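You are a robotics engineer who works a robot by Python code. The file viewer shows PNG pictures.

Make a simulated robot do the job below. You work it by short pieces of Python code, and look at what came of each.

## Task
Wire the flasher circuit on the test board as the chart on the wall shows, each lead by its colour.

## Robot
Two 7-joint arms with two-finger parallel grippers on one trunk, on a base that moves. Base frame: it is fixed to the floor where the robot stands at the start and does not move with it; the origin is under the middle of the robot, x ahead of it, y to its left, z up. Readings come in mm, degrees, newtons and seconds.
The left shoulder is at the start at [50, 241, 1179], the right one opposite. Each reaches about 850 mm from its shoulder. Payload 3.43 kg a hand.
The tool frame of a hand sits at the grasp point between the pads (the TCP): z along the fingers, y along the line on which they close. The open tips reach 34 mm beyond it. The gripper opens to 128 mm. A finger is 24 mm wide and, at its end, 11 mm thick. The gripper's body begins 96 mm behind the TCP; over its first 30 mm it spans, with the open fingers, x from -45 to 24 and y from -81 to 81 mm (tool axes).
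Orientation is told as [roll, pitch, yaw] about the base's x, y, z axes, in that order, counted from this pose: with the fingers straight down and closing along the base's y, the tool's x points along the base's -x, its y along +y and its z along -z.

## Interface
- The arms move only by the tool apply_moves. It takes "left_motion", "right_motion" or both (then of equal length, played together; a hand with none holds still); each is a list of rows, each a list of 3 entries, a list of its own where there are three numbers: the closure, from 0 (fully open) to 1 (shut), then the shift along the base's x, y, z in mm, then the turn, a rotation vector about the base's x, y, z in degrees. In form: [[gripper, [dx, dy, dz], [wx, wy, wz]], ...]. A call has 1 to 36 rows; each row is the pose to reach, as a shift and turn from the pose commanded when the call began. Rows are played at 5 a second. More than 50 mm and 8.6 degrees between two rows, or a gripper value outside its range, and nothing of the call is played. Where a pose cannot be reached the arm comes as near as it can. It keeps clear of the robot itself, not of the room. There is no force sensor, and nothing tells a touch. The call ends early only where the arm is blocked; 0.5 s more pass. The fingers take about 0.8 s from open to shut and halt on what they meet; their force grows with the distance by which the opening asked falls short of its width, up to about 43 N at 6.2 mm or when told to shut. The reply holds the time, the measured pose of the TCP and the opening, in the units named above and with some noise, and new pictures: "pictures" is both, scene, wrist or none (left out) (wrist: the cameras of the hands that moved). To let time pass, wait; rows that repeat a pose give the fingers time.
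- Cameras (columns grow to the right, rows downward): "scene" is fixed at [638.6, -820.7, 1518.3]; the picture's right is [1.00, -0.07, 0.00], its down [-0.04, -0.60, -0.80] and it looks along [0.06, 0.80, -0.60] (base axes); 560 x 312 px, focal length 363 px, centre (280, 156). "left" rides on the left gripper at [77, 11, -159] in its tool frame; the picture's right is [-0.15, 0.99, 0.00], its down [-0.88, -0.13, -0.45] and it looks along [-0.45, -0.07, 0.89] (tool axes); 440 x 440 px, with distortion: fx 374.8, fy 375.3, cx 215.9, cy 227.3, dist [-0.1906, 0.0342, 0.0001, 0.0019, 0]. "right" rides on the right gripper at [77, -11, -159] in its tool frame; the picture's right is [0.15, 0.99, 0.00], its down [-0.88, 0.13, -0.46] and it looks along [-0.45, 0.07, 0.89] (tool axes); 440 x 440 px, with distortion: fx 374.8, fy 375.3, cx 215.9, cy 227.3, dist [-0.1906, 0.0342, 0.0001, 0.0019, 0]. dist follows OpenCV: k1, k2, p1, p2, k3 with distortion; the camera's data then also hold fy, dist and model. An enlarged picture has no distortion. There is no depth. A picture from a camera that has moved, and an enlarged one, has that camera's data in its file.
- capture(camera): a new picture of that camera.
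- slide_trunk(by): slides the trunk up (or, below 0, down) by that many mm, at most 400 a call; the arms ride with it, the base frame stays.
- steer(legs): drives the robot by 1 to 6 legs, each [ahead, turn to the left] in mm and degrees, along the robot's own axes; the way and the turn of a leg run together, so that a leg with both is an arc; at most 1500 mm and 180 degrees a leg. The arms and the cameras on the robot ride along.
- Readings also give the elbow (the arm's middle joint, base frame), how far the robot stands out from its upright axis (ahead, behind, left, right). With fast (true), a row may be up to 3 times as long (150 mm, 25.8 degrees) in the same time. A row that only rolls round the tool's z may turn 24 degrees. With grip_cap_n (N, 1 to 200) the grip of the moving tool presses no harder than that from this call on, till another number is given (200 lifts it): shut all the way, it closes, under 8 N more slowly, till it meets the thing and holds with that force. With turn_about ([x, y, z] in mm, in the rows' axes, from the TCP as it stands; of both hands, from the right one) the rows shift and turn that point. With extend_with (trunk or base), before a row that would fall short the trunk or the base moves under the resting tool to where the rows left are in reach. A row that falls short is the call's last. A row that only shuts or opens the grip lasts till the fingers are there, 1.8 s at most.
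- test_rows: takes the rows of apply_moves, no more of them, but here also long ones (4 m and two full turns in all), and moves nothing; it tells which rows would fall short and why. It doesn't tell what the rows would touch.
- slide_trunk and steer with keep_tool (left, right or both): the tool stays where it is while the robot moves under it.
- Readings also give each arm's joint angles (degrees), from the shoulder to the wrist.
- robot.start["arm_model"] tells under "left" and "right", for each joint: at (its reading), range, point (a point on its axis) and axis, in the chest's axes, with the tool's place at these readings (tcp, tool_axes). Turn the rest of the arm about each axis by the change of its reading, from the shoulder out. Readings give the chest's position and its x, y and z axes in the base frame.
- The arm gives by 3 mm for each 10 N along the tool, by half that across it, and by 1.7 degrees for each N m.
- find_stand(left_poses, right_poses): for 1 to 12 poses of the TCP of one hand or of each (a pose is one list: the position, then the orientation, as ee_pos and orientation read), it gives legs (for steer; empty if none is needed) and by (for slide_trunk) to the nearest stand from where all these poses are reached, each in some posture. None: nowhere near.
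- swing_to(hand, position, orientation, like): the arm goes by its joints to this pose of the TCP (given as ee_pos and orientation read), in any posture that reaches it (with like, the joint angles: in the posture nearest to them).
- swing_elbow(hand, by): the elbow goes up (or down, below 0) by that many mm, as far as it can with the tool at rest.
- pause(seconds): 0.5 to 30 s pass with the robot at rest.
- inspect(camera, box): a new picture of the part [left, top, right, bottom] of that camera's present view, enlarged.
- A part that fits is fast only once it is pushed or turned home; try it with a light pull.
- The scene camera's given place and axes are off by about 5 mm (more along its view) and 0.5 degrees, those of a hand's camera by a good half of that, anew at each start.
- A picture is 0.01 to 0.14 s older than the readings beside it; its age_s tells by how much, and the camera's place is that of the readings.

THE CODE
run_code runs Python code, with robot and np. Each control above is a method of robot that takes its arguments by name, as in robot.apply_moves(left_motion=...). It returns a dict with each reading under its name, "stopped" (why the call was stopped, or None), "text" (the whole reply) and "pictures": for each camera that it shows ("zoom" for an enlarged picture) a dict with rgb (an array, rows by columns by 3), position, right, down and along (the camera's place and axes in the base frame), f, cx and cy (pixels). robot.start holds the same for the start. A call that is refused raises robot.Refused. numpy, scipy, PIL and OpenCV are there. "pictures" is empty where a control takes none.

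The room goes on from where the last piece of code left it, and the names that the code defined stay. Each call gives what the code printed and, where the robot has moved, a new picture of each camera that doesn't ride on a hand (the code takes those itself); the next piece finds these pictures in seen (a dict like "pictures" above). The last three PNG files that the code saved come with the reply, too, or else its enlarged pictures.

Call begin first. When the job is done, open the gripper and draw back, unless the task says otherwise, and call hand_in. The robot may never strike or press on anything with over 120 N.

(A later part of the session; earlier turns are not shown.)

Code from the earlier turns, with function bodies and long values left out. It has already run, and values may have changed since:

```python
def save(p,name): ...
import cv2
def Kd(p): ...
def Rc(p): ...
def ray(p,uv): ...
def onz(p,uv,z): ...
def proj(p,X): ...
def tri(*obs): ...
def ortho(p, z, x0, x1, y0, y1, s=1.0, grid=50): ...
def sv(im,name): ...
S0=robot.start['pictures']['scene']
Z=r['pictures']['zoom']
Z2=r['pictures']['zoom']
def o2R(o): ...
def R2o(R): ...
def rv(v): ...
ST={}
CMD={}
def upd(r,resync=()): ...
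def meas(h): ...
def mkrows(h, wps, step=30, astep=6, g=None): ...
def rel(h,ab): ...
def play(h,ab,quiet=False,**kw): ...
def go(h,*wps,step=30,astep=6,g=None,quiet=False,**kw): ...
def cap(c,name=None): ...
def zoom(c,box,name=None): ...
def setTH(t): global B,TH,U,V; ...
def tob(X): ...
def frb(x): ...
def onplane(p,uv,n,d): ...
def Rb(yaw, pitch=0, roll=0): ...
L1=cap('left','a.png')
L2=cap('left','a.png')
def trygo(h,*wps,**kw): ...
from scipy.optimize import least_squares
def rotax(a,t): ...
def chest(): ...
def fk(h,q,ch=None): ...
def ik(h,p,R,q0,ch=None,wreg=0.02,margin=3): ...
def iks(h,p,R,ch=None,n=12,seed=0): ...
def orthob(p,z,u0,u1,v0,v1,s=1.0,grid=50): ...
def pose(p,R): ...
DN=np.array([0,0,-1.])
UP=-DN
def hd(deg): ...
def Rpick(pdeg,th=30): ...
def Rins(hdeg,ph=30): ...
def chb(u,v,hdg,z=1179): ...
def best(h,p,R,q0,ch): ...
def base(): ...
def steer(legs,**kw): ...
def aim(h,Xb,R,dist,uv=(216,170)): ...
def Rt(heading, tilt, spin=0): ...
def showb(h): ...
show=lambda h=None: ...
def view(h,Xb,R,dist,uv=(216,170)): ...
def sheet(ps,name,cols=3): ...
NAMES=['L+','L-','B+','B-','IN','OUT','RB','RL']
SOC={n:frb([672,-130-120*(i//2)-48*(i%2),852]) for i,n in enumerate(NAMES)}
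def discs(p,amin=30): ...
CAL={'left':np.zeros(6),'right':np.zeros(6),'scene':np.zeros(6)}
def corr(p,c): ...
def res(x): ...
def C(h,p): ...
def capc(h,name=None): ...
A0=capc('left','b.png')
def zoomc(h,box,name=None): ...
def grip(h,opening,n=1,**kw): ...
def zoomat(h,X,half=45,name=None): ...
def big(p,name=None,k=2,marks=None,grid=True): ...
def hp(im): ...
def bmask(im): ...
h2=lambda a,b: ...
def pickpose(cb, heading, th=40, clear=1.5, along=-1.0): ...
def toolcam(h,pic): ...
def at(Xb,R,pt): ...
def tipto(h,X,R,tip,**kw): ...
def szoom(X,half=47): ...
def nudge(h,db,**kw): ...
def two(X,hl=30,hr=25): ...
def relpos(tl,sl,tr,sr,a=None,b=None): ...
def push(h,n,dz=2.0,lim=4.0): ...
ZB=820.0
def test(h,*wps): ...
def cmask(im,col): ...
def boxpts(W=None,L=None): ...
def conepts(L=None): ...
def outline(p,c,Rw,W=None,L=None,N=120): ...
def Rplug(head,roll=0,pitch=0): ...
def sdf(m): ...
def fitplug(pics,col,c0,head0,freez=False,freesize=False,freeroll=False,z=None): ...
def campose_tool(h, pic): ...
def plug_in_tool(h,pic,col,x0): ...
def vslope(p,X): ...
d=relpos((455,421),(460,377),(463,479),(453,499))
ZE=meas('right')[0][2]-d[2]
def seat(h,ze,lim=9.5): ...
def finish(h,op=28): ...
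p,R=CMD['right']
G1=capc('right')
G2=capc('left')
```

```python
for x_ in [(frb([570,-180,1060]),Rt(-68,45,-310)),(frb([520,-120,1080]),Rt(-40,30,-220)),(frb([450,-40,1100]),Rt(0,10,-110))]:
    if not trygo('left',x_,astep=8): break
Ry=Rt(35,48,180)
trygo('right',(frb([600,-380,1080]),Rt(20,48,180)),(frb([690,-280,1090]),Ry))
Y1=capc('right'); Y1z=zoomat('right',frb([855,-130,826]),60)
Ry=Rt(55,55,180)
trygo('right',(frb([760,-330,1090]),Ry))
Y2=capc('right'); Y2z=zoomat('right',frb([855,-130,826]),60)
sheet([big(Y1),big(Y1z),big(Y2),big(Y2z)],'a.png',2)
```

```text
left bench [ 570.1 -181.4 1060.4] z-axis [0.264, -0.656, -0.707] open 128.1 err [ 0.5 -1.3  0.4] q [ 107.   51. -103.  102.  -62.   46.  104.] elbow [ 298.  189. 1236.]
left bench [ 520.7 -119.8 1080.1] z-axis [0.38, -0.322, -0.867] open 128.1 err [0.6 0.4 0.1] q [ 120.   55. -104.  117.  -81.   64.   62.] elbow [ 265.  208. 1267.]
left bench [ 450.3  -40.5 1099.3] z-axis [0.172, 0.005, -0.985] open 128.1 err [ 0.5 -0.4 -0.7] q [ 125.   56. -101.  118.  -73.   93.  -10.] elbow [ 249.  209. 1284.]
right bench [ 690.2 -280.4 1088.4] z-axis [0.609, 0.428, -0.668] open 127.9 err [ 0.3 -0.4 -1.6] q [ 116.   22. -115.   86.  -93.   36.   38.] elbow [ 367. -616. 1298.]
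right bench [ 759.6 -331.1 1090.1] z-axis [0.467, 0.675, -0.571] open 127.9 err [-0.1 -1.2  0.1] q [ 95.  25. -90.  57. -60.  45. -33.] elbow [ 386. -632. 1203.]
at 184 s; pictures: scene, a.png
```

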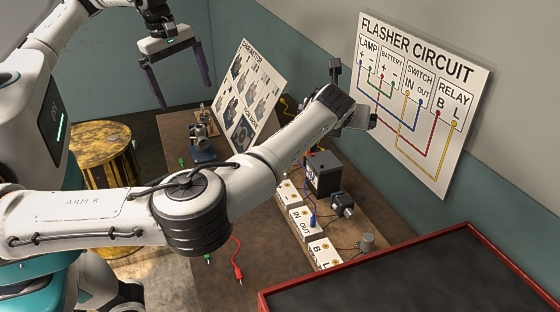

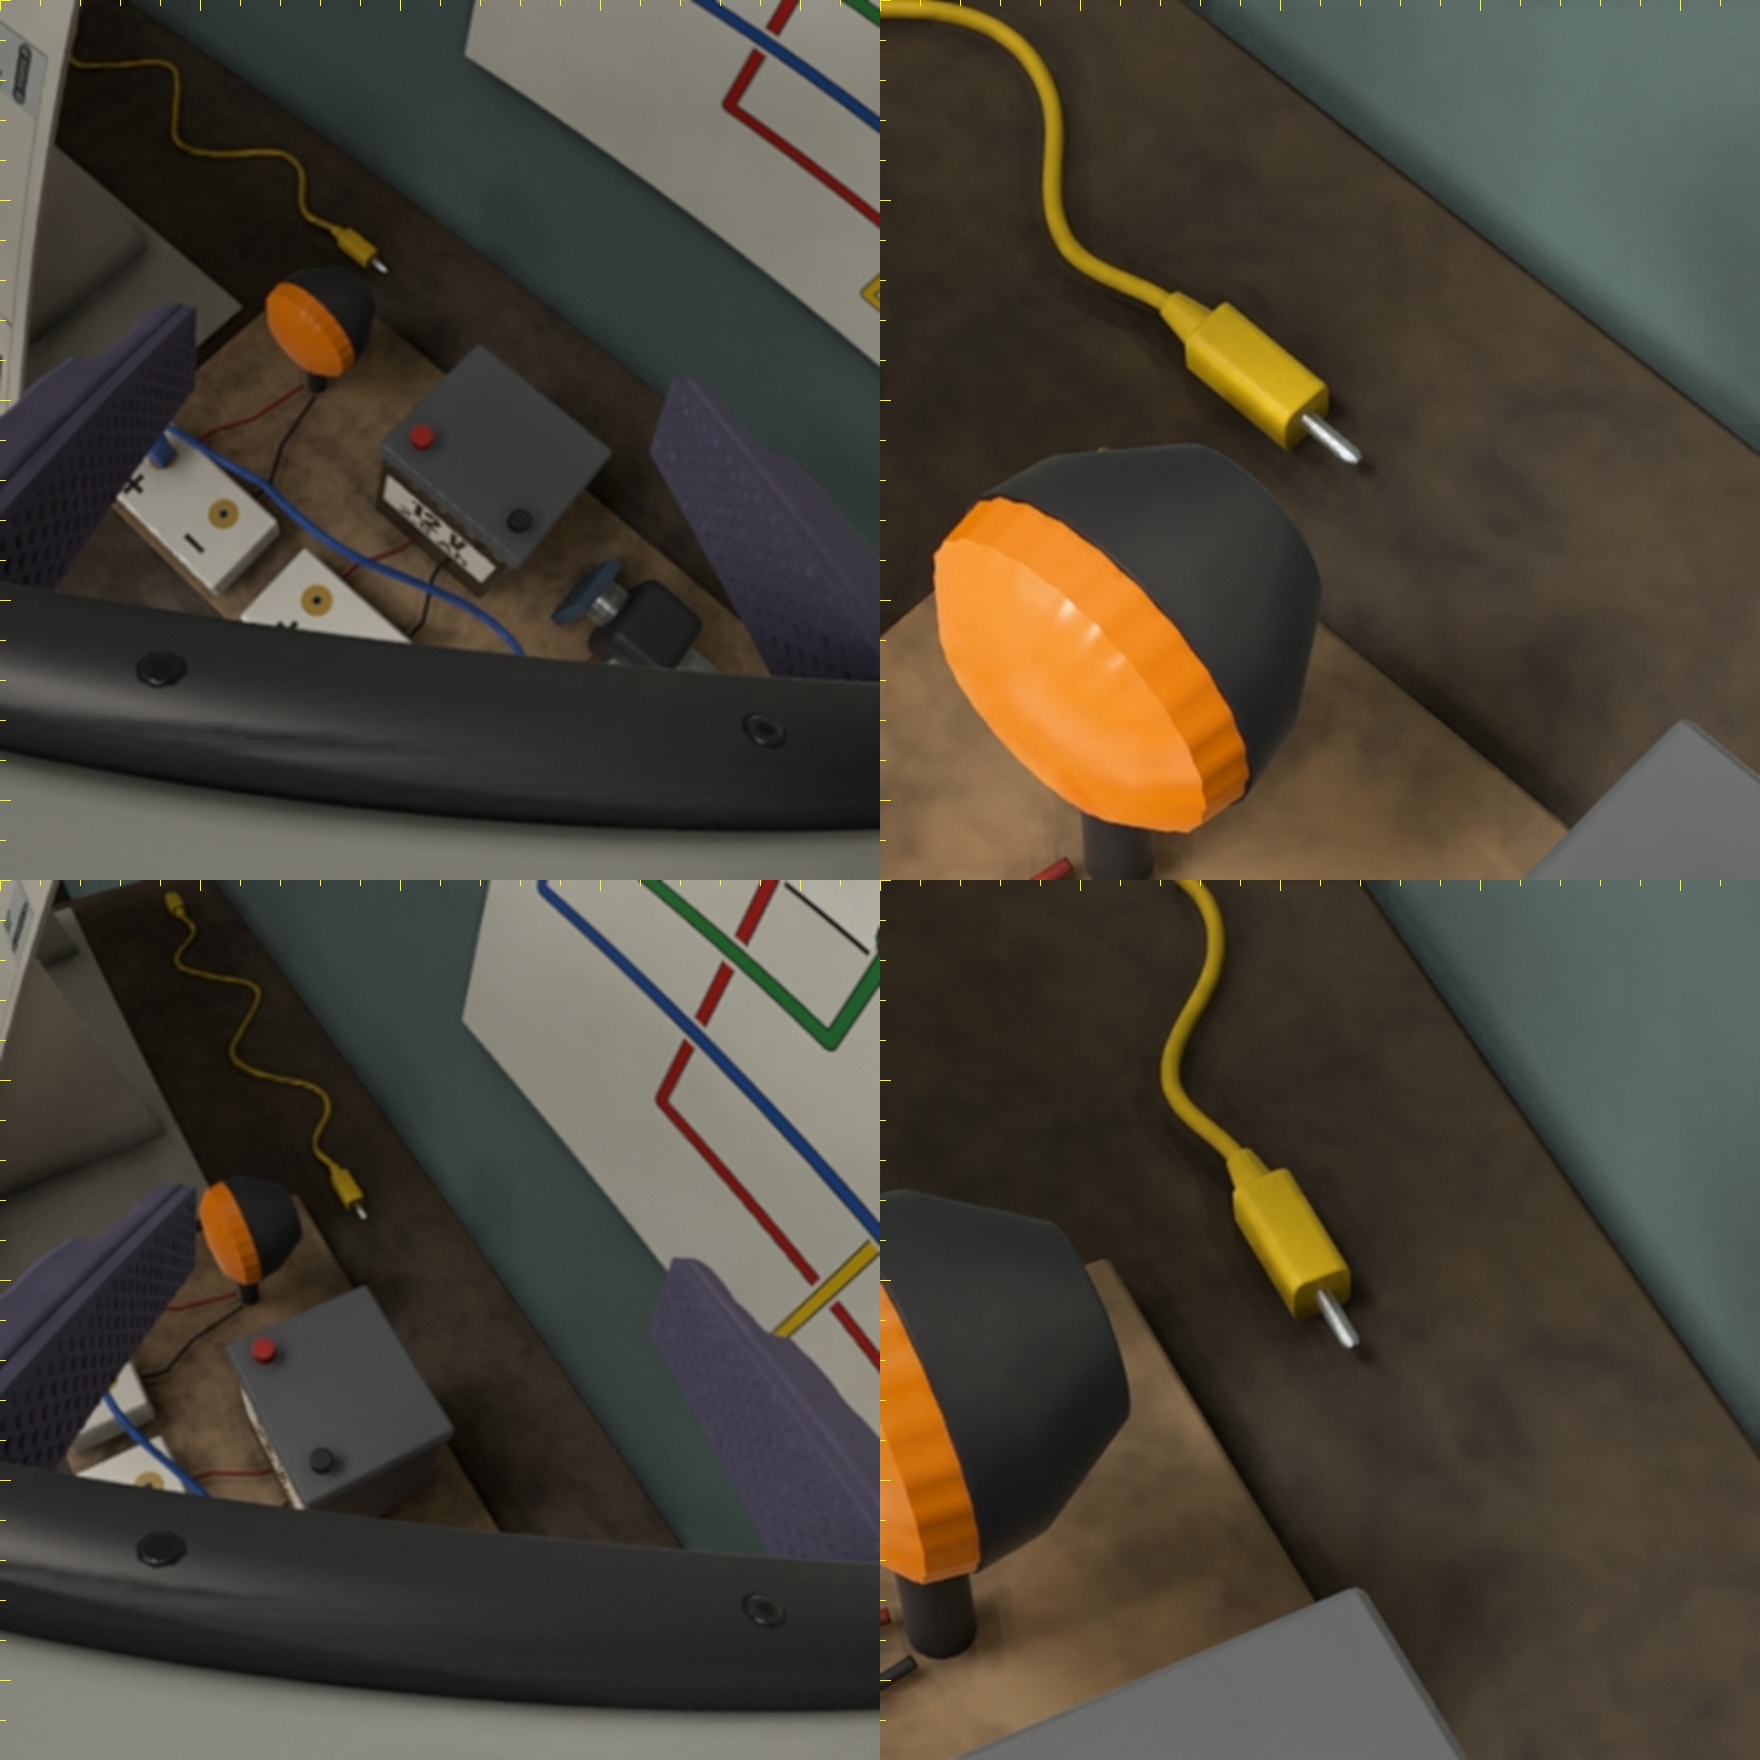

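```python
def T(a,pa,b,pb,n=''):
    X,e=tri((a,h2(*pa)),(b,h2(*pb))); print(n,tob(X),e); return tob(X)
T(Y1z,(478,459),Y2z,(474,463),'pin tip')
T(Y1,(465,55),Y2,(462,139),'chart BL')
T(Y1,(727,104),Y2,(660,219),'chart red corner')
T(Y1,(480,346),Y2,(364,407),'battery back-left top')
T(Y1,(610,452),Y2,(452,551),'battery back-right top')
T(Y1,(421,436),Y2,(263,469),'battery red')
T(Y1,(320,322),Y2,(250,350),'lamp centre')
T(Y1z,(222,450),Y2z,(222,382),'board corner')
T(Y1,(243,305),Y2,(203,297),'easel foot back corner?')
print('easel foot',tob(onz(Y1,h2(243,305),823)),tob(onz(Y1,h2(58,146),823)))
print('bench back',tob(onz(Y1z,h2(600,245),820)),tob(onz(Y2z,h2(680,285),820)))
c0=tob(onz(Y1z,h2(378,372),826))
xy,ims=fitplug([Y1z,Y2z],'yellow',c0,-90,freez=True)
print('far plug',tob(onz(Y2,h2(175,24),826)))
# scene calibration
dz=discs(Z,8)[2:]
def rs(c): 
    cam=corr(Z,c); r=[(proj(cam,SOC[NAMES[j]])[0]-dz[j,:2])/0.3 for j in range(7)]
    return np.concatenate(r+[c[:3]/np.array([5,5,8]),c[3:]/0.5])
s=least_squares(rs,np.zeros(6)); CAL['scene']=s.x; print(s.x,np.abs(s.fun).max())
SC=corr(S0,CAL['scene'])
print('easel TL',tob(tri((SC,(244,38)),(C('left',L1),(181,265)),(C('left',L2),(101,272)))[0]))
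eb=tob(onz(A0,(209,171),823)); print('easel BR',eb)
print('easel TR',tob(onplane(SC,(286,82),V,eb[1])), tob(onplane(Z2 if False else corr(Z2,CAL['scene']),(219,3),V,eb[1])))
sv(orthob(Y2,823,700,940,-330,330,1.6,50),'a.png')
```

```text
pin tip [ 857.7 -132.7  823.2] [0.7 0.7]
chart BL [ 912.5 -127.2  969.4] [1.1 1.1]
chart red corner [ 915.7 -261.7 1032.6] [0.9 0.9]
battery back-left top [ 796.3 -239.1  935.6] [0.6 0.6]
battery back-right top [ 798.6 -318.4  930.8] [0.1 0.1]
battery red [ 740.3 -249.7  940.2] [0.5 0.5]
lamp centre [ 768.8 -159.3  897. ] [0.8 0.8]
board corner [ 820.4 -102.   832.7] [0.5 0.5]
easel foot back corner? [ 754.1 -117.1  895.8] [7. 7.]
easel foot [772.7 -83.5 823. ] [772.5 121.9 823. ]
bench back [ 913.6 -115.5  820. ] [ 917.8 -108.6  820. ]
plug u,v,head,z,W,L,roll [859.12, -104.64, -90.11, 820.45, 11.7, 26.6, 0.0] med res 0.81
far plug [863.6 283.4 826. ]
[-1.9 -2.5 -0.   0.7 -0.   0.4] 1.3416032357977872
easel TL [ 733.3  340.1 1081.1]
easel BR [580.4 -80.3 823. ]
easel TR [ 732.2  -80.3 1083.5] [ 736.5  -80.3 1086.3]
at 184 s; pictures: a.png
```

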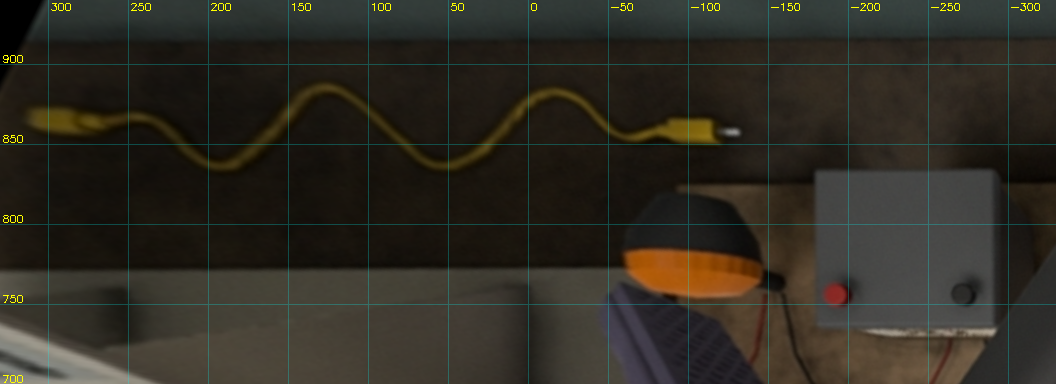

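```python
xy,ims=fitplug([Y1z],'yellow',c0,-90); xy2,_=fitplug([Y2z],'yellow',c0,-90)
def boxsdf(P,lo,hi):
    c=(np.array(lo)+hi)/2; h=(np.array(hi)-lo)/2; q=np.abs(P-c)-h
    return np.linalg.norm(np.maximum(q,0),axis=1)+np.minimum(q.max(1),0)
ea=np.array([734-580,0,1086-820.]); EL=np.linalg.norm(ea); ea/=EL; en=np.array([-ea[2],0,ea[0]])
def obst(P):
    Q=P-np.array([580,0,820.]); E=np.c_[Q@ea,Q[:,1],Q@en]
    return dict(wall=913-P[:,0],lamp=np.linalg.norm(P-[769,-159,897],axis=1)-35,batt=boxsdf(P,[722,-320,820],[799,-237,943]),
      easel=boxsdf(E,[0,-82,-5],[EL,342,0]),strut=boxsdf(P,[640,-5,820],[765,260,960]),board=boxsdf(P,[625,-570,810],[821,-101,833]),
      blocks=boxsdf(P,[632,-560,820],[682,-113,861]),cab=boxsdf(P,[440,-1300,0],[920,-618,960]),carb=boxsdf(P,[440,-25,820],[560,300,905]))
def gridbox(lo,hi,st=12):
    ax=[np.linspace(l,h,max(2,int((h-l)/st)+1)) for l,h in zip(lo,hi)]
    P=np.array(np.meshgrid(*ax)).reshape(3,-1).T
    on=np.any((np.abs(P-lo)<1e-6)|(np.abs(P-hi)<1e-6),axis=1); return P[on]
def gripmodel(h,op=34):
    o=op/2; P=[gridbox([-12,o,0],[12,o+11,34]),gridbox([-12,-o-11,0],[12,-o,34]),gridbox([-13,o,-96],[13,o+19,0]),gridbox([-13,-o-19,-96],[13,-o,0]),gridbox([-45,-82,-160],[26,82,-96])]
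    P=np.vstack(P); r=np.zeros(len(P))
    sg=1 if h=='left' else -1
    S=np.array([[0,0,-175,52],[0,0,-205,52],[0,0,-237,68],[86,13*sg,-174,36],[55,8*sg,-170,22]],float)
    return np.vstack([P,S[:,:3]]),np.concatenate([r,S[:,3]])
def clear(h,p,R,op=34,arm=None,detail=False):
    P,r=gripmodel(h,op) if (h,op) not in GM else GM[(h,op)]; GM[(h,op)]=(P,r)
    W=tob(p+P@R.T)
    if arm is not None:
        t=np.linspace(0,1,10)[:,None]; seg=np.vstack([arm[3]+(arm[5]-arm[3])*t,arm[1]+(arm[3]-arm[1])*t])
        W=np.vstack([W,tob(seg)]); r=np.concatenate([r,np.full(20,60.)])
    d={k:(v-r).min() for k,v in obst(W).items()}
    return {k:int(round(v)) for k,v in d.items() if v<80} if detail else min(d.values())
GM={}
def Ryel(beta,gamma,yaw):
    # fingers lean to the wall by beta and to the left by gamma; closing axis at heading yaw (seen from above)
    z=DN+U*np.tan(np.radians(beta))+V*np.tan(np.radians(gamma)); z/=np.linalg.norm(z)
    y=hd(yaw); y=y-UP*(y@z)/z[2]; y/=np.linalg.norm(y)
    return np.array([np.cross(y,z),y,z]).T
def yelpose(R,c,op=12,clr=1.5):
    cor=np.array([[sx*12,sy*(op/2+9),34] for sx in(-1,1) for sy in (-1,1)])@R.T
    tipc=R@np.array([0,0,34.]); low=(cor[:,2]-tipc[2]).min()
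    return frb([c[0],c[1],ZB+clr-low])-tipc, -low
out=[]
for be in range(0,31,5):
  for ga in range(0,31,5):
    for yaw in list(range(-50,51,10))+list(range(130,231,10)):
        R=Ryel(be,ga,yaw); p,l=yelpose(R,[857,-108]); out.append((round(clear('right',p,R,30),1),be,ga,yaw,round(l,1),tob(p-R[:,2]*237).round().tolist()))
out.sort(reverse=True)
for o in out[:25]: print(o)
```

```text
plug u,v,head,z,W,L,roll [855.78, -107.68, -89.78, 826.0, 11.7, 26.6, 0.0] med res 0.72
plug u,v,head,z,W,L,roll [857.3, -106.62, -90.18, 826.0, 11.7, 26.6, 0.0] med res 0.57
(np.float64(7.5), 15, 10, -50, np.float64(4.2), [788.0, -154.0, 1084.0])
(np.float64(6.7), 20, 10, 130, np.float64(5.8), [766.0, -152.0, 1079.0])
(np.float64(6.1), 20, 15, 130, np.float64(5.4), [767.0, -174.0, 1074.0])
(np.float64(5.5), 15, 10, -40, np.float64(4.9), [788.0, -154.0, 1084.0])
(np.float64(4.8), 20, 15, 140, np.float64(6.4), [767.0, -174.0, 1075.0])
(np.float64(4.6), 20, 10, 140, np.float64(6.5), [766.0, -152.0, 1079.0])
(np.float64(4.0), 15, 10, 130, np.float64(4.2), [788.0, -154.0, 1084.0])
(np.float64(3.8), 20, 10, 160, np.float64(7.2), [766.0, -152.0, 1080.0])
(np.float64(3.8), 20, 10, 150, np.float64(7.0), [766.0, -152.0, 1080.0])
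(np.float64(3.5), 15, 10, 170, np.float64(5.9), [788.0, -154.0, 1085.0])
(np.float64(3.3), 15, 15, 130, np.float64(4.7), [789.0, -176.0, 1080.0])
(np.float64(2.9), 20, 15, 150, np.float64(7.1), [767.0, -174.0, 1076.0])
(np.float64(2.6), 15, 15, -50, np.float64(4.7), [789.0, -176.0, 1080.0])
(np.float64(2.6), 15, 10, -30, np.float64(5.4), [788.0, -154.0, 1085.0])
(np.float64(2.5), 15, 20, 130, np.float64(6.4), [791.0, -198.0, 1075.0])
(np.float64(1.6), 25, 10, 140, np.float64(8.1), [744.0, -151.0, 1072.0])
(np.float64(1.6), 25, 10, 130, np.float64(7.4), [744.0, -151.0, 1071.0])
(np.float64(1.5), 25, 10, 150, np.float64(8.5), [744.0, -151.0, 1072.0])
(np.float64(1.1), 15, 5, 180, np.float64(4.9), [787.0, -131.0, 1087.0])
(np.float64(1.1), 15, 5, 170, np.float64(5.1), [787.0, -131.0, 1087.0])
(np.float64(1.1), 15, 5, 130, np.float64(4.6), [787.0, -131.0, 1087.0])
(np.float64(1.1), 15, 5, -10, np.float64(5.1), [787.0, -131.0, 1087.0])
(np.float64(1.1), 15, 5, -20, np.float64(5.2), [787.0, -131.0, 1088.0])
(np.float64(1.1), 15, 5, -30, np.float64(5.2), [787.0, -131.0, 1087.0])
(np.float64(1.1), 15, 5, -40, np.float64(4.9), [787.0, -131.0, 1087.0])
at 184 s; pictures: none, as the robot has not moved
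```

```python
def search(h,c,bes,gas,yaws,n=6,op=30):
    out=[]
    for be in bes:
      for ga in gas:
        for yaw in yaws:
            R=Ryel(be,ga,yaw); p,l=yelpose(R,c); out.append((round(float(clear(h,p,R,op)),1),be,ga,yaw,round(float(l),1),tob(p-R[:,2]*237).round().tolist(),clear(h,p,R,op,detail=True)))
    out.sort(key=lambda a:-a[0])
    for o in out[:n]: print(o)
print('near plug'); search('right',[857,-108],range(0,31,5),range(0,31,5),range(-180,180,15))
print('cable'); search('right',[870,-40],range(0,31,5),range(0,41,5),range(-180,180,15))
print('far plug'); search('left',[863,283],range(10,41,5),range(-50,1,10),[-30,-15,0,15,30,150,165,180,195,210],n=10)
```

```text
near plug
(21.5, 10, 10, 90, 4.6, [811.0, -154.0, 1089.0], {'wall': 34, 'lamp': 25, 'batt': 26, 'easel': 34, 'strut': 62, 'board': 21})
(19.4, 10, 5, 90, 3.4, [810.0, -131.0, 1091.0], {'wall': 34, 'lamp': 26, 'batt': 38, 'easel': 19, 'strut': 54, 'board': 22})
(18.7, 15, 15, 105, 6.4, [789.0, -176.0, 1081.0], {'wall': 26, 'lamp': 20, 'batt': 19, 'easel': 39, 'strut': 64, 'board': 19})
(18.4, 15, 10, 105, 5.0, [788.0, -154.0, 1085.0], {'wall': 26, 'lamp': 22, 'batt': 28, 'easel': 19, 'strut': 53, 'board': 18})
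(16.3, 15, 10, 90, 5.6, [788.0, -154.0, 1085.0], {'wall': 44, 'lamp': 16, 'batt': 25, 'easel': 19, 'strut': 55, 'board': 20})
(15.6, 15, 20, 105, 7.8, [791.0, -198.0, 1076.0], {'wall': 25, 'lamp': 18, 'batt': 16, 'easel': 58, 'strut': 76, 'board': 21})
cable
(19.3, 10, 20, 90, 7.0, [826.0, -131.0, 1080.0], {'wall': 19, 'lamp': 23, 'batt': 66, 'easel': 26, 'strut': 60, 'board': 38})
(17.8, 10, 25, 90, 8.1, [827.0, -153.0, 1072.0], {'wall': 18, 'lamp': 21, 'batt': 51, 'easel': 39, 'strut': 63, 'board': 37})
(16.1, 10, 15, 90, 5.8, [824.0, -109.0, 1085.0], {'wall': 20, 'lamp': 26, 'easel': 16, 'strut': 58, 'board': 40})
(15.9, 10, 30, 90, 9.1, [829.0, -174.0, 1063.0], {'wall': 16, 'lamp': 21, 'batt': 37, 'easel': 53, 'strut': 68, 'board': 36})
(15.7, 20, 25, 105, 9.6, [785.0, -149.0, 1064.0], {'wall': 22, 'lamp': 16, 'batt': 46, 'easel': 16, 'strut': 26, 'board': 39})
(13.7, 10, 35, 90, 10.0, [831.0, -194.0, 1051.0], {'wall': 14, 'lamp': 16, 'batt': 28, 'easel': 67, 'strut': 75, 'board': 34})
far plug
(27.9, 40, -50, -30, 14.5, [734.0, 466.0, 989.0], {'wall': 28, 'easel': 63, 'strut': 72})
(26.9, 35, -50, -30, 14.6, [752.0, 472.0, 995.0], {'wall': 27, 'easel': 74, 'strut': 74})
(26.6, 35, -40, -30, 12.9, [735.0, 437.0, 1017.0], {'wall': 27, 'easel': 31, 'strut': 59})
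(26.1, 40, -50, -15, 15.4, [734.0, 466.0, 990.0], {'wall': 26, 'easel': 63, 'strut': 67})
(26.0, 30, -40, 15, 12.5, [753.0, 442.0, 1024.0], {'wall': 26, 'easel': 30, 'strut': 45})
(25.6, 30, -40, -30, 12.9, [753.0, 442.0, 1024.0], {'wall': 26, 'easel': 41, 'strut': 66})
(25.5, 35, -40, 15, 13.6, [735.0, 437.0, 1018.0], {'wall': 26, 'easel': 26, 'strut': 42})
(25.5, 40, -50, 15, 15.0, [734.0, 466.0, 990.0], {'wall': 25, 'easel': 38, 'strut': 58})
(25.4, 40, -50, 30, 11.7, [734.0, 466.0, 987.0], {'wall': 25, 'easel': 33, 'strut': 45})
(25.4, 40, -50, 210, 11.7, [734.0, 466.0, 987.0], {'wall': 25, 'easel': 29, 'strut': 56})
at 184 s; pictures: none, as the robot has not moved
```

```python
trygo('right',(frb([640,-400,1100]),Rt(35,48,180)),(frb([540,-450,1100]),Rt(60,48,240)),(frb([480,-420,1150]),Rt(90,70,340)),astep=8)
pm,Rm=meas('left')
def wire(p,im,pm,Rm,lo,hi,col=(0,255,0),k=2):
    c=np.array([[x,y,z] for x in(lo[0],hi[0]) for y in(lo[1],hi[1]) for z in(lo[2],hi[2])],float); uv=proj(p,pm+c@Rm.T)*k+.5
    for i in range(8):
        for j in range(i):
            if bin(i^j).count('1')==1: cv2.line(im,tuple(uv[i].astype(int)),tuple(uv[j].astype(int)),col,1)
M1=szoom(pm+Rm@np.array([0,0,-90]),85); im=big(M1); wire(M1,im,pm,Rm,[-45,-82,-160],[26,82,-96]); sv(im,'a.png')
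M2=zoomat('right',pm+Rm@np.array([0,0,-130]),150); im=big(M2); wire(M2,im,pm,Rm,[-45,-82,-160],[26,82,-96]); sv(im,'b.png')
print(np.round(B.T@Rm,2).tolist())
```

```text
right bench [ 479.2 -419.4 1149.7] z-axis [-0.003, 0.94, -0.342] open 127.9 err [-0.9  0.3 -0.3] q [ 115.   68. -111.  104.  -14.   57.   84.] elbow [ 224. -797. 1232.]
[[0.34, -0.92, 0.18], [-0.94, -0.34, 0.0], [0.06, -0.16, -0.98]]
at 189 s; pictures: scene, a.png, b.png
```

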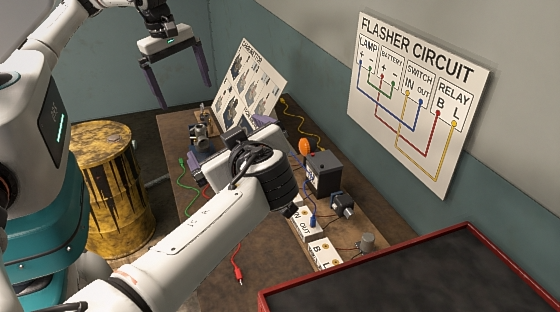

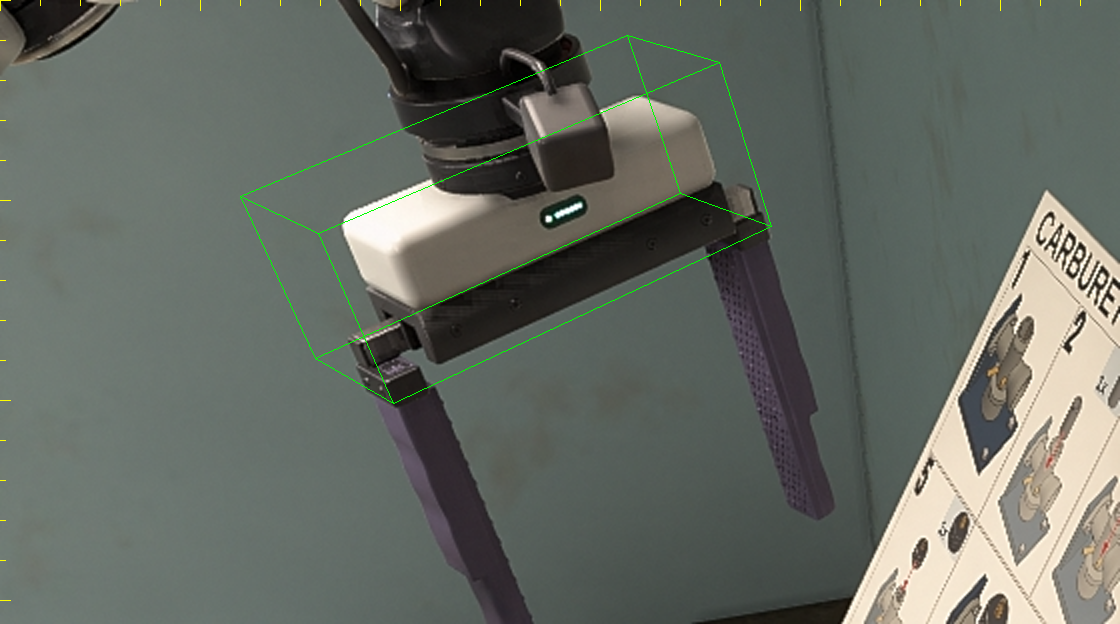

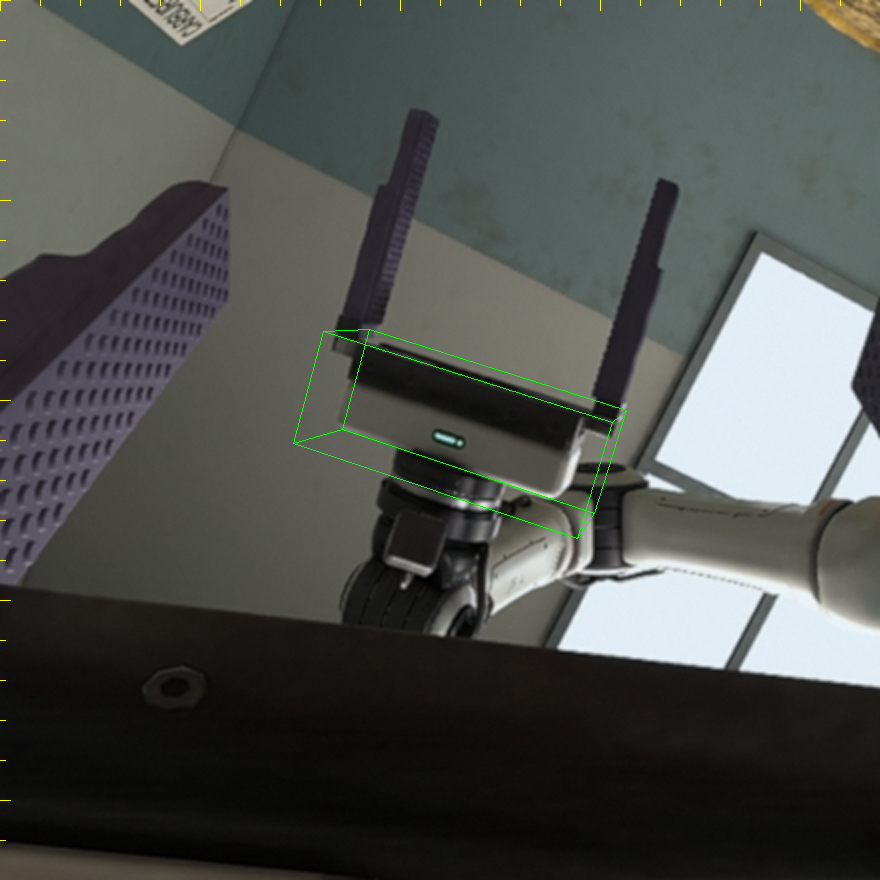

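```python
def gripmodel(h,op=34):
    o=op/2; P=[gridbox([-12,o,0],[12,o+11,34]),gridbox([-12,-o-11,0],[12,-o,34]),gridbox([-13,o,-96],[13,o+18,0]),gridbox([-13,-o-18,-96],[13,-o,0]),gridbox([-27,-69,-155],[25,69,-96],10),gridbox([-46,-28,-155],[-25,28,-100])]
    P=np.vstack(P); r=np.zeros(len(P)); sg=1 if h=='left' else -1
    S=np.array([[0,0,-175,43],[0,0,-200,45],[0,0,-237,62],[84,12*sg,-172,28],[55,8*sg,-175,18]],float)
    return np.vstack([P,S[:,:3]]),np.concatenate([r,S[:,3]])
GM={}
for yw in (-30,-15,0,15,30,135,150,165,180,195):
    search('right',[856.5,-107],np.arange(8,25,2),range(2,21,2),[yw],n=1,op=28)
```

```text
(6.9, np.int64(10), 10, -30, 3.8, [810.0, -153.0, 1088.0], {'wall': 7, 'lamp': 15, 'batt': 64, 'easel': 39, 'strut': 72, 'board': 7})
(7.0, np.int64(10), 8, -15, 4.1, [810.0, -144.0, 1090.0], {'wall': 7, 'lamp': 14, 'batt': 72, 'easel': 33, 'strut': 79, 'board': 7})
(8.8, np.int64(10), 4, 0, 3.4, [810.0, -126.0, 1091.0], {'wall': 11, 'lamp': 10, 'batt': 75, 'easel': 22, 'strut': 61, 'board': 9})
(6.5, np.int64(10), 2, 15, 2.8, [809.0, -116.0, 1091.0], {'wall': 7, 'lamp': 9, 'batt': 77, 'easel': 17, 'strut': 47, 'board': 7})
(6.4, np.int64(10), 2, 30, 3.2, [809.0, -116.0, 1091.0], {'wall': 7, 'lamp': 11, 'batt': 68, 'easel': 17, 'strut': 46, 'board': 6})
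(10.5, np.int64(12), 20, 135, 6.1, [803.0, -198.0, 1077.0], {'wall': 15, 'lamp': 17, 'batt': 14, 'easel': 71, 'board': 11})
(6.7, np.int64(10), 4, 150, 3.5, [810.0, -126.0, 1091.0], {'wall': 7, 'lamp': 29, 'batt': 54, 'easel': 22, 'strut': 58, 'board': 7})
(6.6, np.int64(10), 2, 165, 3.3, [809.0, -116.0, 1092.0], {'wall': 7, 'lamp': 24, 'batt': 62, 'easel': 17, 'strut': 64, 'board': 7})
(8.8, np.int64(10), 4, 180, 3.4, [810.0, -126.0, 1091.0], {'wall': 11, 'lamp': 11, 'batt': 65, 'easel': 22, 'strut': 77, 'board': 9})
(6.9, np.int64(10), 4, 195, 3.0, [810.0, -126.0, 1091.0], {'wall': 7, 'lamp': 7, 'batt': 79, 'easel': 22, 'strut': 80, 'board': 7})
at 189 s; pictures: none, as the robot has not moved
```

```python
res_=[]
for yw in (140,150,160,170,180,-10,-20,-30):
  b_=None
  for be in range(10,23,2):
    for ga in range(2,21,2):
        R=Ryel(be,ga,yw); p,l=yelpose(R,[856.5,-105]); d=clear('right',p,R,28,detail=True); bo=d.pop('board'); m=min(d.values())
        if bo>=4 and (b_ is None or m>b_[0]): b_=(m,be,ga,yw,round(float(l),1),bo,d,tob(p-R[:,2]*237).round().tolist())
  print(b_)
R=Ryel(14,10,155); p,l=yelpose(R,[856.5,-105])
print(np.round(B.T@R,2).tolist())
for st in [(150,-279,25),(170,-279,25),(150,-279,35),(160,-150,15),(160,-100,10),(130,-150,25)]:
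    ch=chb(*st); mg,q,e=best('right',p,R,[105,10,-110,60,-70,80,-90],ch); arm=fk('right',q,ch)[2]
    print(st,round(mg),q.round(),round(e,1),tob(arm[3]).round(),clear('right',p,R,28,arm,True))
```

```text
(20, 16, 10, 140, 5.2, 6, {'wall': 23, 'lamp': 20, 'batt': 33, 'easel': 20, 'strut': 61}, [783.0, -150.0, 1084.0])
(16, 14, 8, 150, 5.0, 6, {'wall': 16, 'lamp': 21, 'batt': 41, 'easel': 18, 'strut': 62}, [792.0, -142.0, 1087.0])
(15, 14, 8, 160, 5.2, 6, {'wall': 16, 'lamp': 15, 'batt': 42, 'easel': 18, 'strut': 69}, [792.0, -142.0, 1087.0])
(13, 12, 4, 170, 4.1, 7, {'wall': 13, 'lamp': 17, 'batt': 57, 'easel': 13, 'strut': 71}, [800.0, -123.0, 1090.0])
(11, 10, 2, 180, 3.0, 9, {'wall': 11, 'lamp': 14, 'batt': 71, 'easel': 17, 'strut': 71}, [809.0, -114.0, 1091.0])
(13, 12, 4, -10, 4.1, 7, {'wall': 13, 'lamp': 15, 'easel': 13, 'strut': 65}, [800.0, -123.0, 1090.0])
(12, 12, 4, -20, 4.2, 6, {'wall': 12, 'lamp': 18, 'easel': 13, 'strut': 63}, [800.0, -123.0, 1090.0])
(13, 12, 4, -30, 4.1, 6, {'wall': 13, 'lamp': 18, 'batt': 77, 'easel': 13, 'strut': 56}, [800.0, -123.0, 1090.0])
[[-0.37, -0.9, 0.24], [-0.89, 0.42, 0.17], [-0.25, -0.15, -0.96]]
(150, -279, 25) 0 [  91.   14. -116.   54.  -90.   52. -172.] 35.2 [ 598. -397. 1175.] {'wall': 16, 'lamp': 16, 'batt': 36, 'easel': 15, 'strut': 70, 'board': 6}
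(170, -279, 25) 0 [  91.   14. -115.   56.  -90.   54. -172.] 25.2 [ 619. -401. 1176.] {'wall': 16, 'lamp': 16, 'batt': 36, 'easel': 16, 'strut': 70, 'board': 6}
(150, -279, 35) 0 [  93.   29. -116.   63.  -90.   54. -172.] 16.5 [ 636. -400. 1183.] {'wall': 16, 'lamp': 16, 'batt': 36, 'easel': 17, 'strut': 70, 'board': 6}
(160, -150, 15) 0 [  96.   17. -123.   67.  -90.   46. -172.] 41.2 [ 581. -367. 1200.] {'wall': 16, 'lamp': 16, 'batt': 36, 'easel': 4, 'strut': 70, 'board': 6}
(160, -100, 10) 0 [  98.   16. -128.   69.  -90.   42. -172.] 50.6 [ 560. -347. 1209.] {'wall': 16, 'lamp': 16, 'batt': 36, 'easel': -1, 'strut': 70, 'board': 6}
(130, -150, 25) 0 [  98.   31. -127.   71.  -90.   45. -172.] 38.4 [ 586. -362. 1207.] {'wall': 16, 'lamp': 16, 'batt': 36, 'easel': 3, 'strut': 70, 'board': 6}
at 189 s; pictures: none, as the robot has not moved
```

```python
for (be,ga,yw) in ((15,10,145),(13,6,-35)):
  R=Ryel(be,ga,yw); p,l=yelpose(R,[856.5,-105]); print(be,ga,yw,clear('right',p,R,28,detail=True))
  for st in [(150,-279,25),(150,-279,35),(130,-279,35),(160,-200,20),(140,-200,30)]:
    ch=chb(*st); mg,q,e=best('right',p,R,[100,15,-110,60,-70,60,140 if yw>0 else -40],ch); arm=fk('right',q,ch)[2]
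    print(st,round(mg),q.round(),round(e,1),tob(arm[3]).round(),clear('right',p,R,28,arm,True))
```

```text
15 10 145 {'wall': 19, 'lamp': 20, 'batt': 34, 'easel': 22, 'strut': 63, 'board': 6}
(150, -279, 25) 0 [  93.    2. -138.   33.  -51.   52.  172.] 0.1 [ 578. -344. 1179.] {'wall': 19, 'lamp': 20, 'batt': 34, 'easel': 22, 'strut': 63, 'board': 6}
(150, -279, 35) 0 [ 101.   17. -147.   50.  -44.   45.  172.] 16.5 [ 620. -345. 1219.] {'wall': 19, 'lamp': 20, 'batt': 34, 'easel': 22, 'strut': 63, 'board': 6}
(130, -279, 35) 0 [  99.   16. -147.   46.  -45.   46.  172.] 6.8 [ 599. -339. 1211.] {'wall': 19, 'lamp': 20, 'batt': 34, 'easel': 22, 'strut': 63, 'board': 6}
(160, -200, 20) 0 [ 100.    7. -144.   50.  -48.   43.  172.] 0.0 [ 587. -330. 1218.] {'wall': 19, 'lamp': 20, 'batt': 34, 'easel': 22, 'strut': 63, 'board': 6}
(140, -200, 30) 0 [ 104.   22. -147.   58.  -49.   41.  172.] 7.1 [ 605. -331. 1233.] {'wall': 19, 'lamp': 20, 'batt': 34, 'easel': 22, 'strut': 63, 'board': 6}
13 6 -35 {'wall': 16, 'lamp': 15, 'batt': 70, 'easel': 15, 'strut': 57, 'board': 6}
(150, -279, 25) 6 [  82.   -6. -106.    8.  -79.   66.  -16.] 1.1 [ 552. -304. 1133.] {'wall': 16, 'lamp': 15, 'batt': 70, 'easel': 15, 'strut': 57, 'board': 6}
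(150, -279, 35) 35 [  90.   24. -112.   50.  -84.   62.    6.] 0.0 [ 630. -369. 1170.] {'wall': 16, 'lamp': 15, 'batt': 70, 'easel': 15, 'strut': 57, 'board': 6}
(130, -279, 35) 35 [  88.   20. -112.   40.  -81.   62.   -0.] 0.0 [ 604. -352. 1162.] {'wall': 16, 'lamp': 15, 'batt': 70, 'easel': 15, 'strut': 57, 'board': 6}
(160, -200, 20) 34 [  85.   11. -103.   42.  -90.   65.   -4.] 0.0 [ 592. -344. 1150.] {'wall': 16, 'lamp': 15, 'batt': 70, 'easel': 15, 'strut': 57, 'board': 6}
(140, -200, 30) 35 [  90.   28. -112.   55.  -85.   60.    2.] 0.0 [ 613. -355. 1173.] {'wall': 16, 'lamp': 15, 'batt': 70, 'easel': 15, 'strut': 57, 'board': 6}
at 189 s; pictures: none, as the robot has not moved
```

```python
trygo('right',(frb([480,-450,1140]),Rt(70,45,290)),(frb([480,-450,1130]),Rt(25,15,180)),astep=8)
trygo('left',(frb([420,-20,1110]),Rt(0,10,-110)))
r=steer([[107,0],[0,33]])
show()
```

```text
right bench [ 479.8 -450.4 1129.7] z-axis [0.237, 0.104, -0.966] open 127.9 err [-0.1 -0.4 -0.3] q [ 134.   46. -108.  112.  -67.   81.   37.] elbow [ 271. -732. 1331.]
left bench [ 419.9  -19.8 1111.3] z-axis [0.177, -0.0, -0.984] open 128.1 err [-0.2  0.1  1.3] q [128.  63. -99. 123. -71.  96. -10.] elbow [ 223.  228. 1273.]
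stopped stopped in leg 1: the robot was blocked (the scanner: something stands in the base's way); the commanded pose is now the measured one base [ 125.5 -275.2    0.3] stands [481.0, 280.0, 570.0, 519.0]
left bench [ 498.   -19.4 1109.9] z-axis [0.172, -0.0, -0.985] open 128.1 err [0. 0. 0.] q [128.  62. -99. 123. -71.  96. -10.] elbow [ 300.  227. 1274.]
right bench [ 557.3 -449.9 1129. ] z-axis [0.237, 0.108, -0.965] open 127.9 err [0. 0. 0.] q [ 134.   46. -108.  112.  -67.   81.   37.] elbow [ 346. -732. 1334.]
at 198 s; pictures: scene
```

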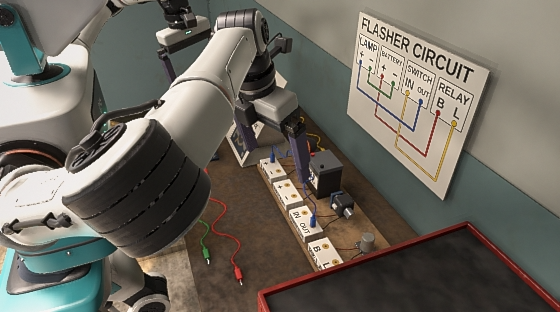

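```python
print(r['text'][:600])
Ryl=Ryel(13,6,-33); pyl,l=yelpose(Ryl,[856.5,-105])
for st in [(125,-275,35),(125,-275,42),(115,-275,42),(125,-275,50),(105,-275,50)]:
    ch=chb(*st); mg,q,e=best('right',pyl,Ryl,[100,15,-110,60,-70,60,0],ch); arm=fk('right',q,ch)[2]
    print(st,round(mg),q.round(),round(e,1),tob(arm[3]).round(),clear('right',pyl,Ryl,28,arm,True))
```

```text
time_s: 198.4
left_ee_pos: [481.9, 127.0, 1109.9]
left_orientation: [-9.3, 3.4, 126.8]
left_opening: 128.1
left_joint angles: [127.8, 62.5, -99.0, 122.8, -70.8, 96.3, -9.7]
left_elbow: [220.4, 304.3, 1273.6]
right_ee_pos: [664.5, -267.3, 1129.0]
right_orientation: [0.1, 15.1, -138.1]
right_opening: 127.9
right_joint angles: [133.7, 46.3, -108.3, 111.9, -66.7, 80.9, 37.4]
right_elbow: [544.6, -598.5, 1334.5]
trunk travel left (down, up): [-350.0, 51.0]
robot x, y, heading: [200.5, -226.5, 17.3]
stands out: [481.0, 280.0, 570.0, 519.0]
chest position: [199.7, -231.5, 1179.3]
chest axes: [[0.9553
(125, -275, 35) 35 [  88.   20. -112.   38.  -80.   62.   -4.] 0.0 [ 599. -347. 1161.] {'wall': 16, 'lamp': 15, 'batt': 71, 'easel': 15, 'strut': 58, 'board': 6}
(125, -275, 42) 35 [  90.   36. -112.   54.  -86.   61.    4.] 0.0 [ 630. -368. 1173.] {'wall': 16, 'lamp': 15, 'batt': 71, 'easel': 15, 'strut': 58, 'board': 6}
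(115, -275, 42) 35 [  90.   34. -112.   50.  -84.   61.    1.] 0.0 [ 618. -360. 1170.] {'wall': 16, 'lamp': 15, 'batt': 71, 'easel': 15, 'strut': 58, 'board': 6}
(125, -275, 50) 35 [  92.   51. -112.   67.  -91.   61.   10.] 0.0 [ 652. -381. 1179.] {'wall': 16, 'lamp': 15, 'batt': 71, 'easel': 15, 'strut': 58, 'board': 6}
(105, -275, 50) 35 [  91.   49. -112.   60.  -88.   61.    5.] 0.0 [ 632. -368. 1176.] {'wall': 16, 'lamp': 15, 'batt': 71, 'easel': 15, 'strut': 58, 'board': 6}
at 198 s; pictures: none, as the robot has not moved
```

```python
r=steer([[-10,0],[0,38]])
show()
Y3=capc('right','a.png')
```

```text
stopped None base [ 113.  -278.7   38. ] stands [482.0, 280.0, 570.0, 519.0]
left bench [ 250.5  154.3 1108.8] z-axis [0.136, 0.109, -0.985] open 128.1 err [0. 0. 0.] q [128.  63. -99. 123. -71.  96. -10.] elbow [ -54.  230. 1274.]
right bench [ 560.6 -148.9 1129.5] z-axis [0.119, 0.23, -0.966] open 127.9 err [0. 0. 0.] q [ 134.   46. -108.  112.  -67.   81.   37.] elbow [ 566. -501. 1331.]
at 201 s; pictures: scene, a.png
```

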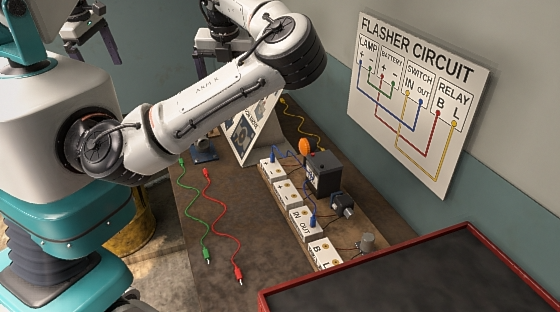

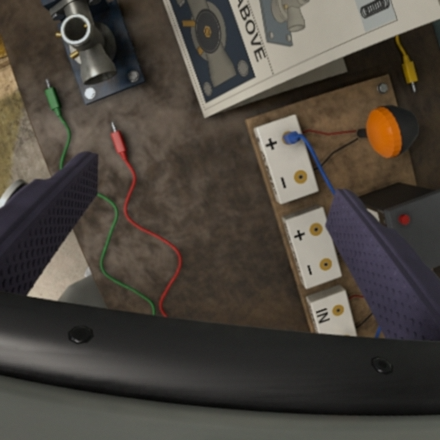

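```python
for d_ in discs(Y3): print(tob(onz(Y3,d_[:2],860.4)))
print([tob(SOC[n_]) for n_ in ('L-','B+','B-','IN')])
def pathclear(h,wps,op,q0=None):
    q=np.array(ST[h+'_joint angles']) if q0 is None else q0; worst={}
    for p,R,g in mkrows(h,wps,step=20,astep=8):
        q,e=ik(h,p,R,q,wreg=0.05,margin=1); arm=fk(h,q)[2]
        for k,v in clear(h,p,R,op,arm,True).items():
            if v<worst.get(k,(99,))[0]: worst[k]=(v,tob(p).round().tolist())
    print(worst,'q',q.round(),'e',round(e,1))
FT=np.array([0,0,34.])
wy=[at([640,-230,1090],Ryl,FT),at([800,-210,1040],Ryl,FT),at([850,-150,950],Ryl,FT),at([853,-120,880],Ryl,FT),(pyl+UP*25,Ryl),(pyl,Ryl)]
pathclear('right',wy,28); print(test('right',*wy))
```

```text
[ 665.1 -186.9  860.4]
[ 665.  -254.6  860.4]
[ 664.9 -302.5  860.4]
[ 665.  -370.3  860.4]
[array([ 664.9, -187. ,  860.4]), array([ 665.1, -255.2,  860.2]), array([ 665.1, -303.3,  860.2]), array([ 665.3, -371.5,  860.1])]
{'wall': (16, [849.0, -108.0, 884.0]), 'lamp': (15, [849.0, -108.0, 859.0]), 'batt': (71, [849.0, -108.0, 859.0]), 'easel': (15, [849.0, -108.0, 859.0]), 'board': (6, [849.0, -108.0, 859.0]), 'strut': (58, [849.0, -108.0, 871.0])} q [  90.   24. -116.   40.  -76.   61.   -4.] e 0.0
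every row is in reach
at 201 s; pictures: scene
```

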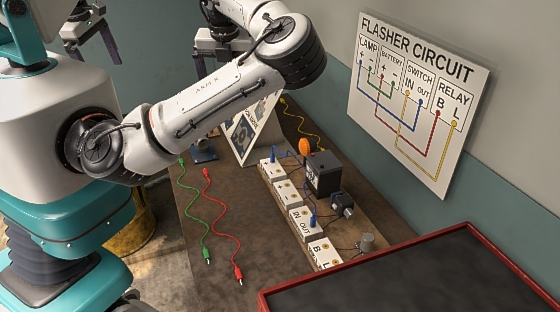

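```python
grip('right',30,quiet=True)
go('right',*wy[:3],step=20)
Y4=capc('right'); Y4z=zoomat('right',frb([856,-107,826]),60)
xy,ims=fitplug([Y4z],'yellow',[856,-107],-90)
sheet([big(Y4),ims[0]],'a.png',2)
big(szoom(frb([820,-120,980]),110),'b.png');
```

```text
right bench [ 840.3 -151.5  982.6] z-axis [0.22, 0.102, -0.97] open 29.6 err [-2.6  1.3 -0.4] q [ 105.   36. -116.   58.  -78.   71.   -0.] elbow [ 606. -411. 1241.]
plug u,v,head,z,W,L,roll [856.7, -108.0, -91.06, 826.0, 11.7, 26.6, 0.0] med res 0.94
at 207 s; pictures: scene, a.png, b.png
```

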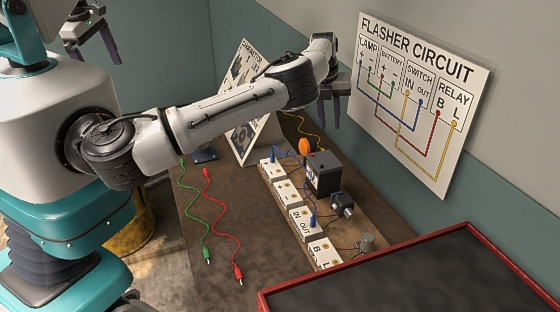

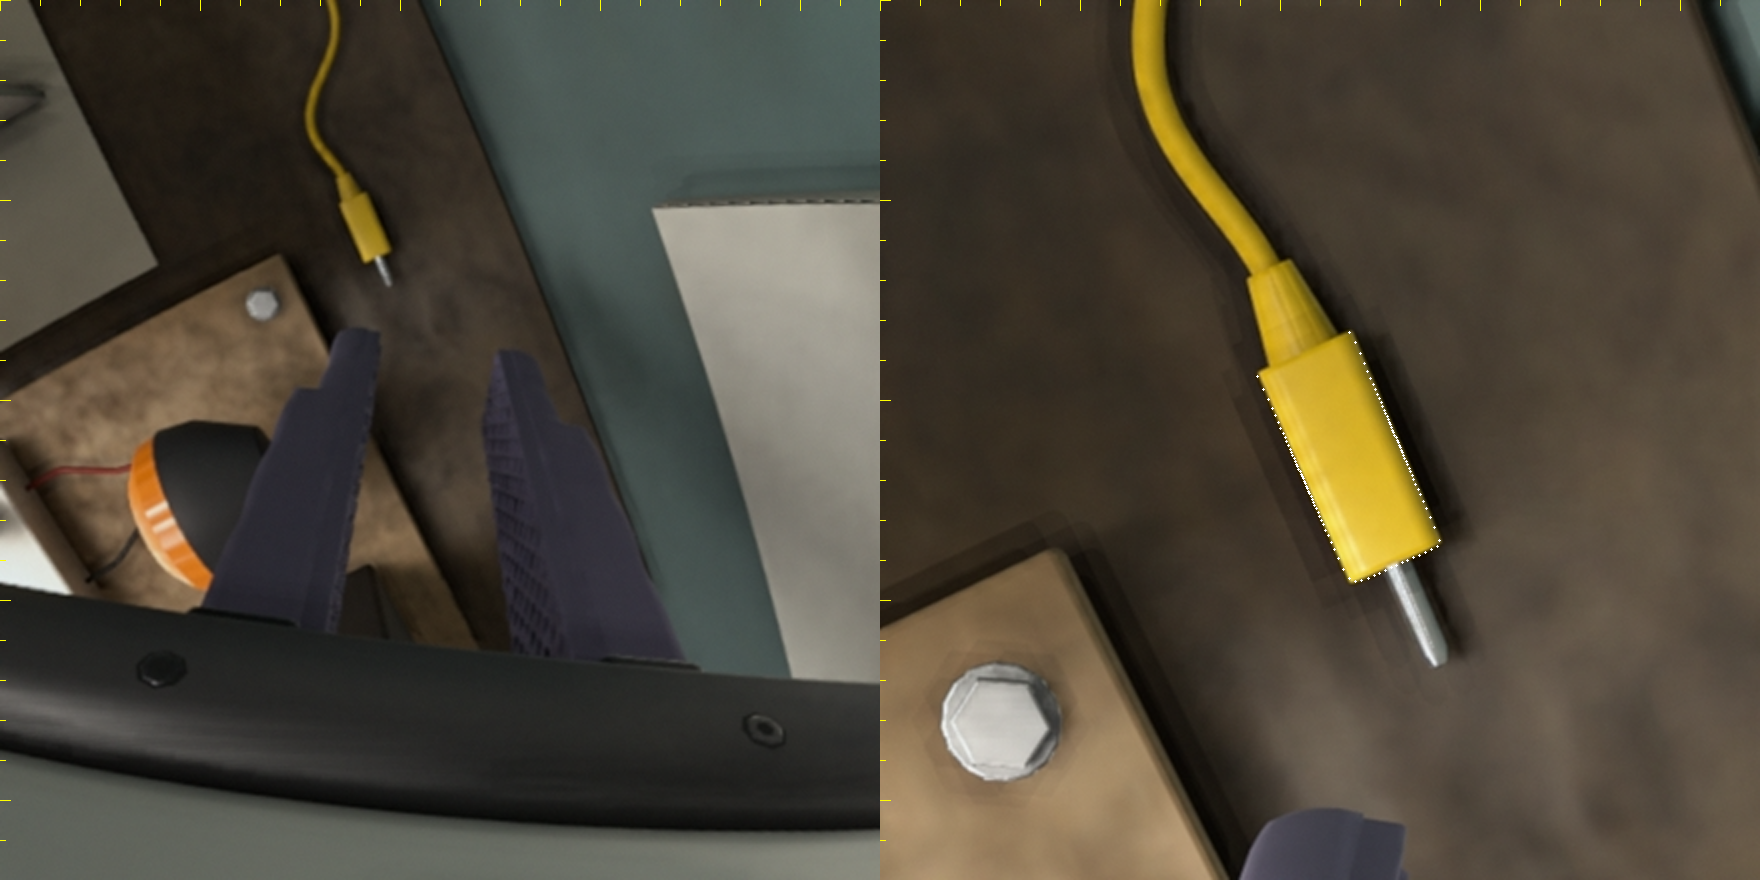

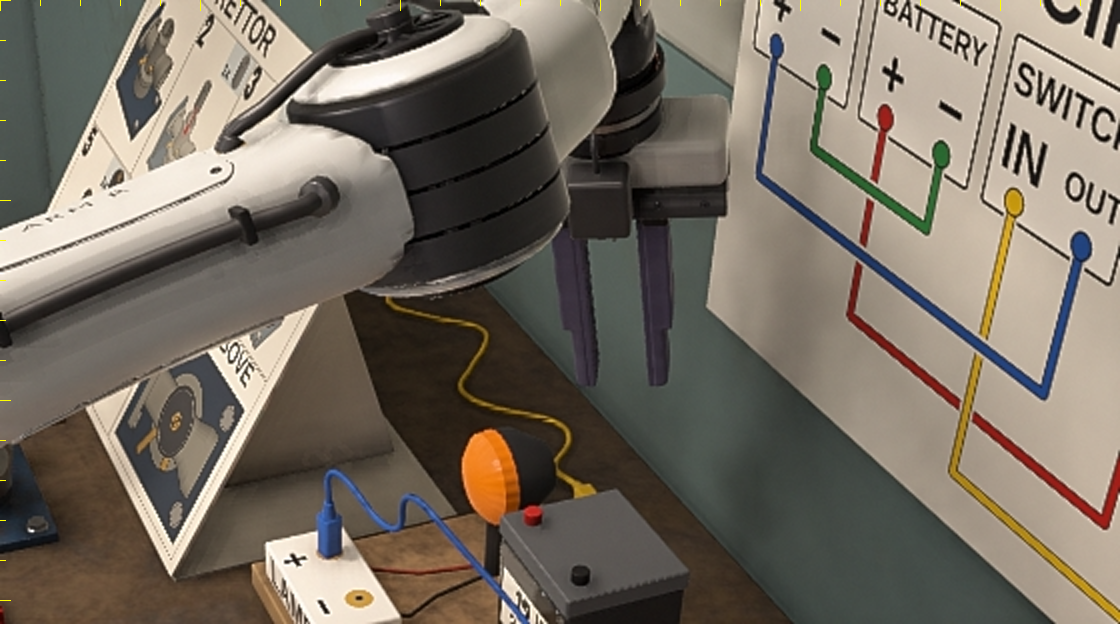

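```python
pyl,l=yelpose(Ryl,[856.7,-106.5],op=26)
print(tob(pyl),l)
go('right',wy[3],step=12)
im1=big(szoom(frb([800,-120,960]),90))
go('right',(pyl+UP*18,Ryl),step=8)
im2=big(szoom(frb([800,-120,960]),90))
Y5=zoomat('right',frb([856,-107,826]),70)
sv(np.vstack([im1,im2]),'a.png'); big(Y5,'b.png');
print(clear('right',*meas('right'),30,fk('right',ST['right_joint angles'])[2],True))
```

```text
[ 849.1 -110.   859.9] 5.437846806863952
right bench [ 844.7 -122.7  912.1] z-axis [0.22, 0.102, -0.97] open 29.6 err [-0.8  0.5 -0.9] q [  96.   29. -115.   49.  -79.   65.   -2.] elbow [ 604. -373. 1199.]
right bench [ 848.6 -108.6  877.4] z-axis [0.222, 0.102, -0.97] open 29.6 err [-0.8  1.2 -0.5] q [  91.   25. -114.   41.  -78.   63.   -4.] elbow [ 601. -350. 1175.]
{'wall': 16, 'lamp': 31, 'batt': 75, 'easel': 18, 'strut': 58, 'board': 9}
at 211 s; pictures: scene, a.png, b.png
```

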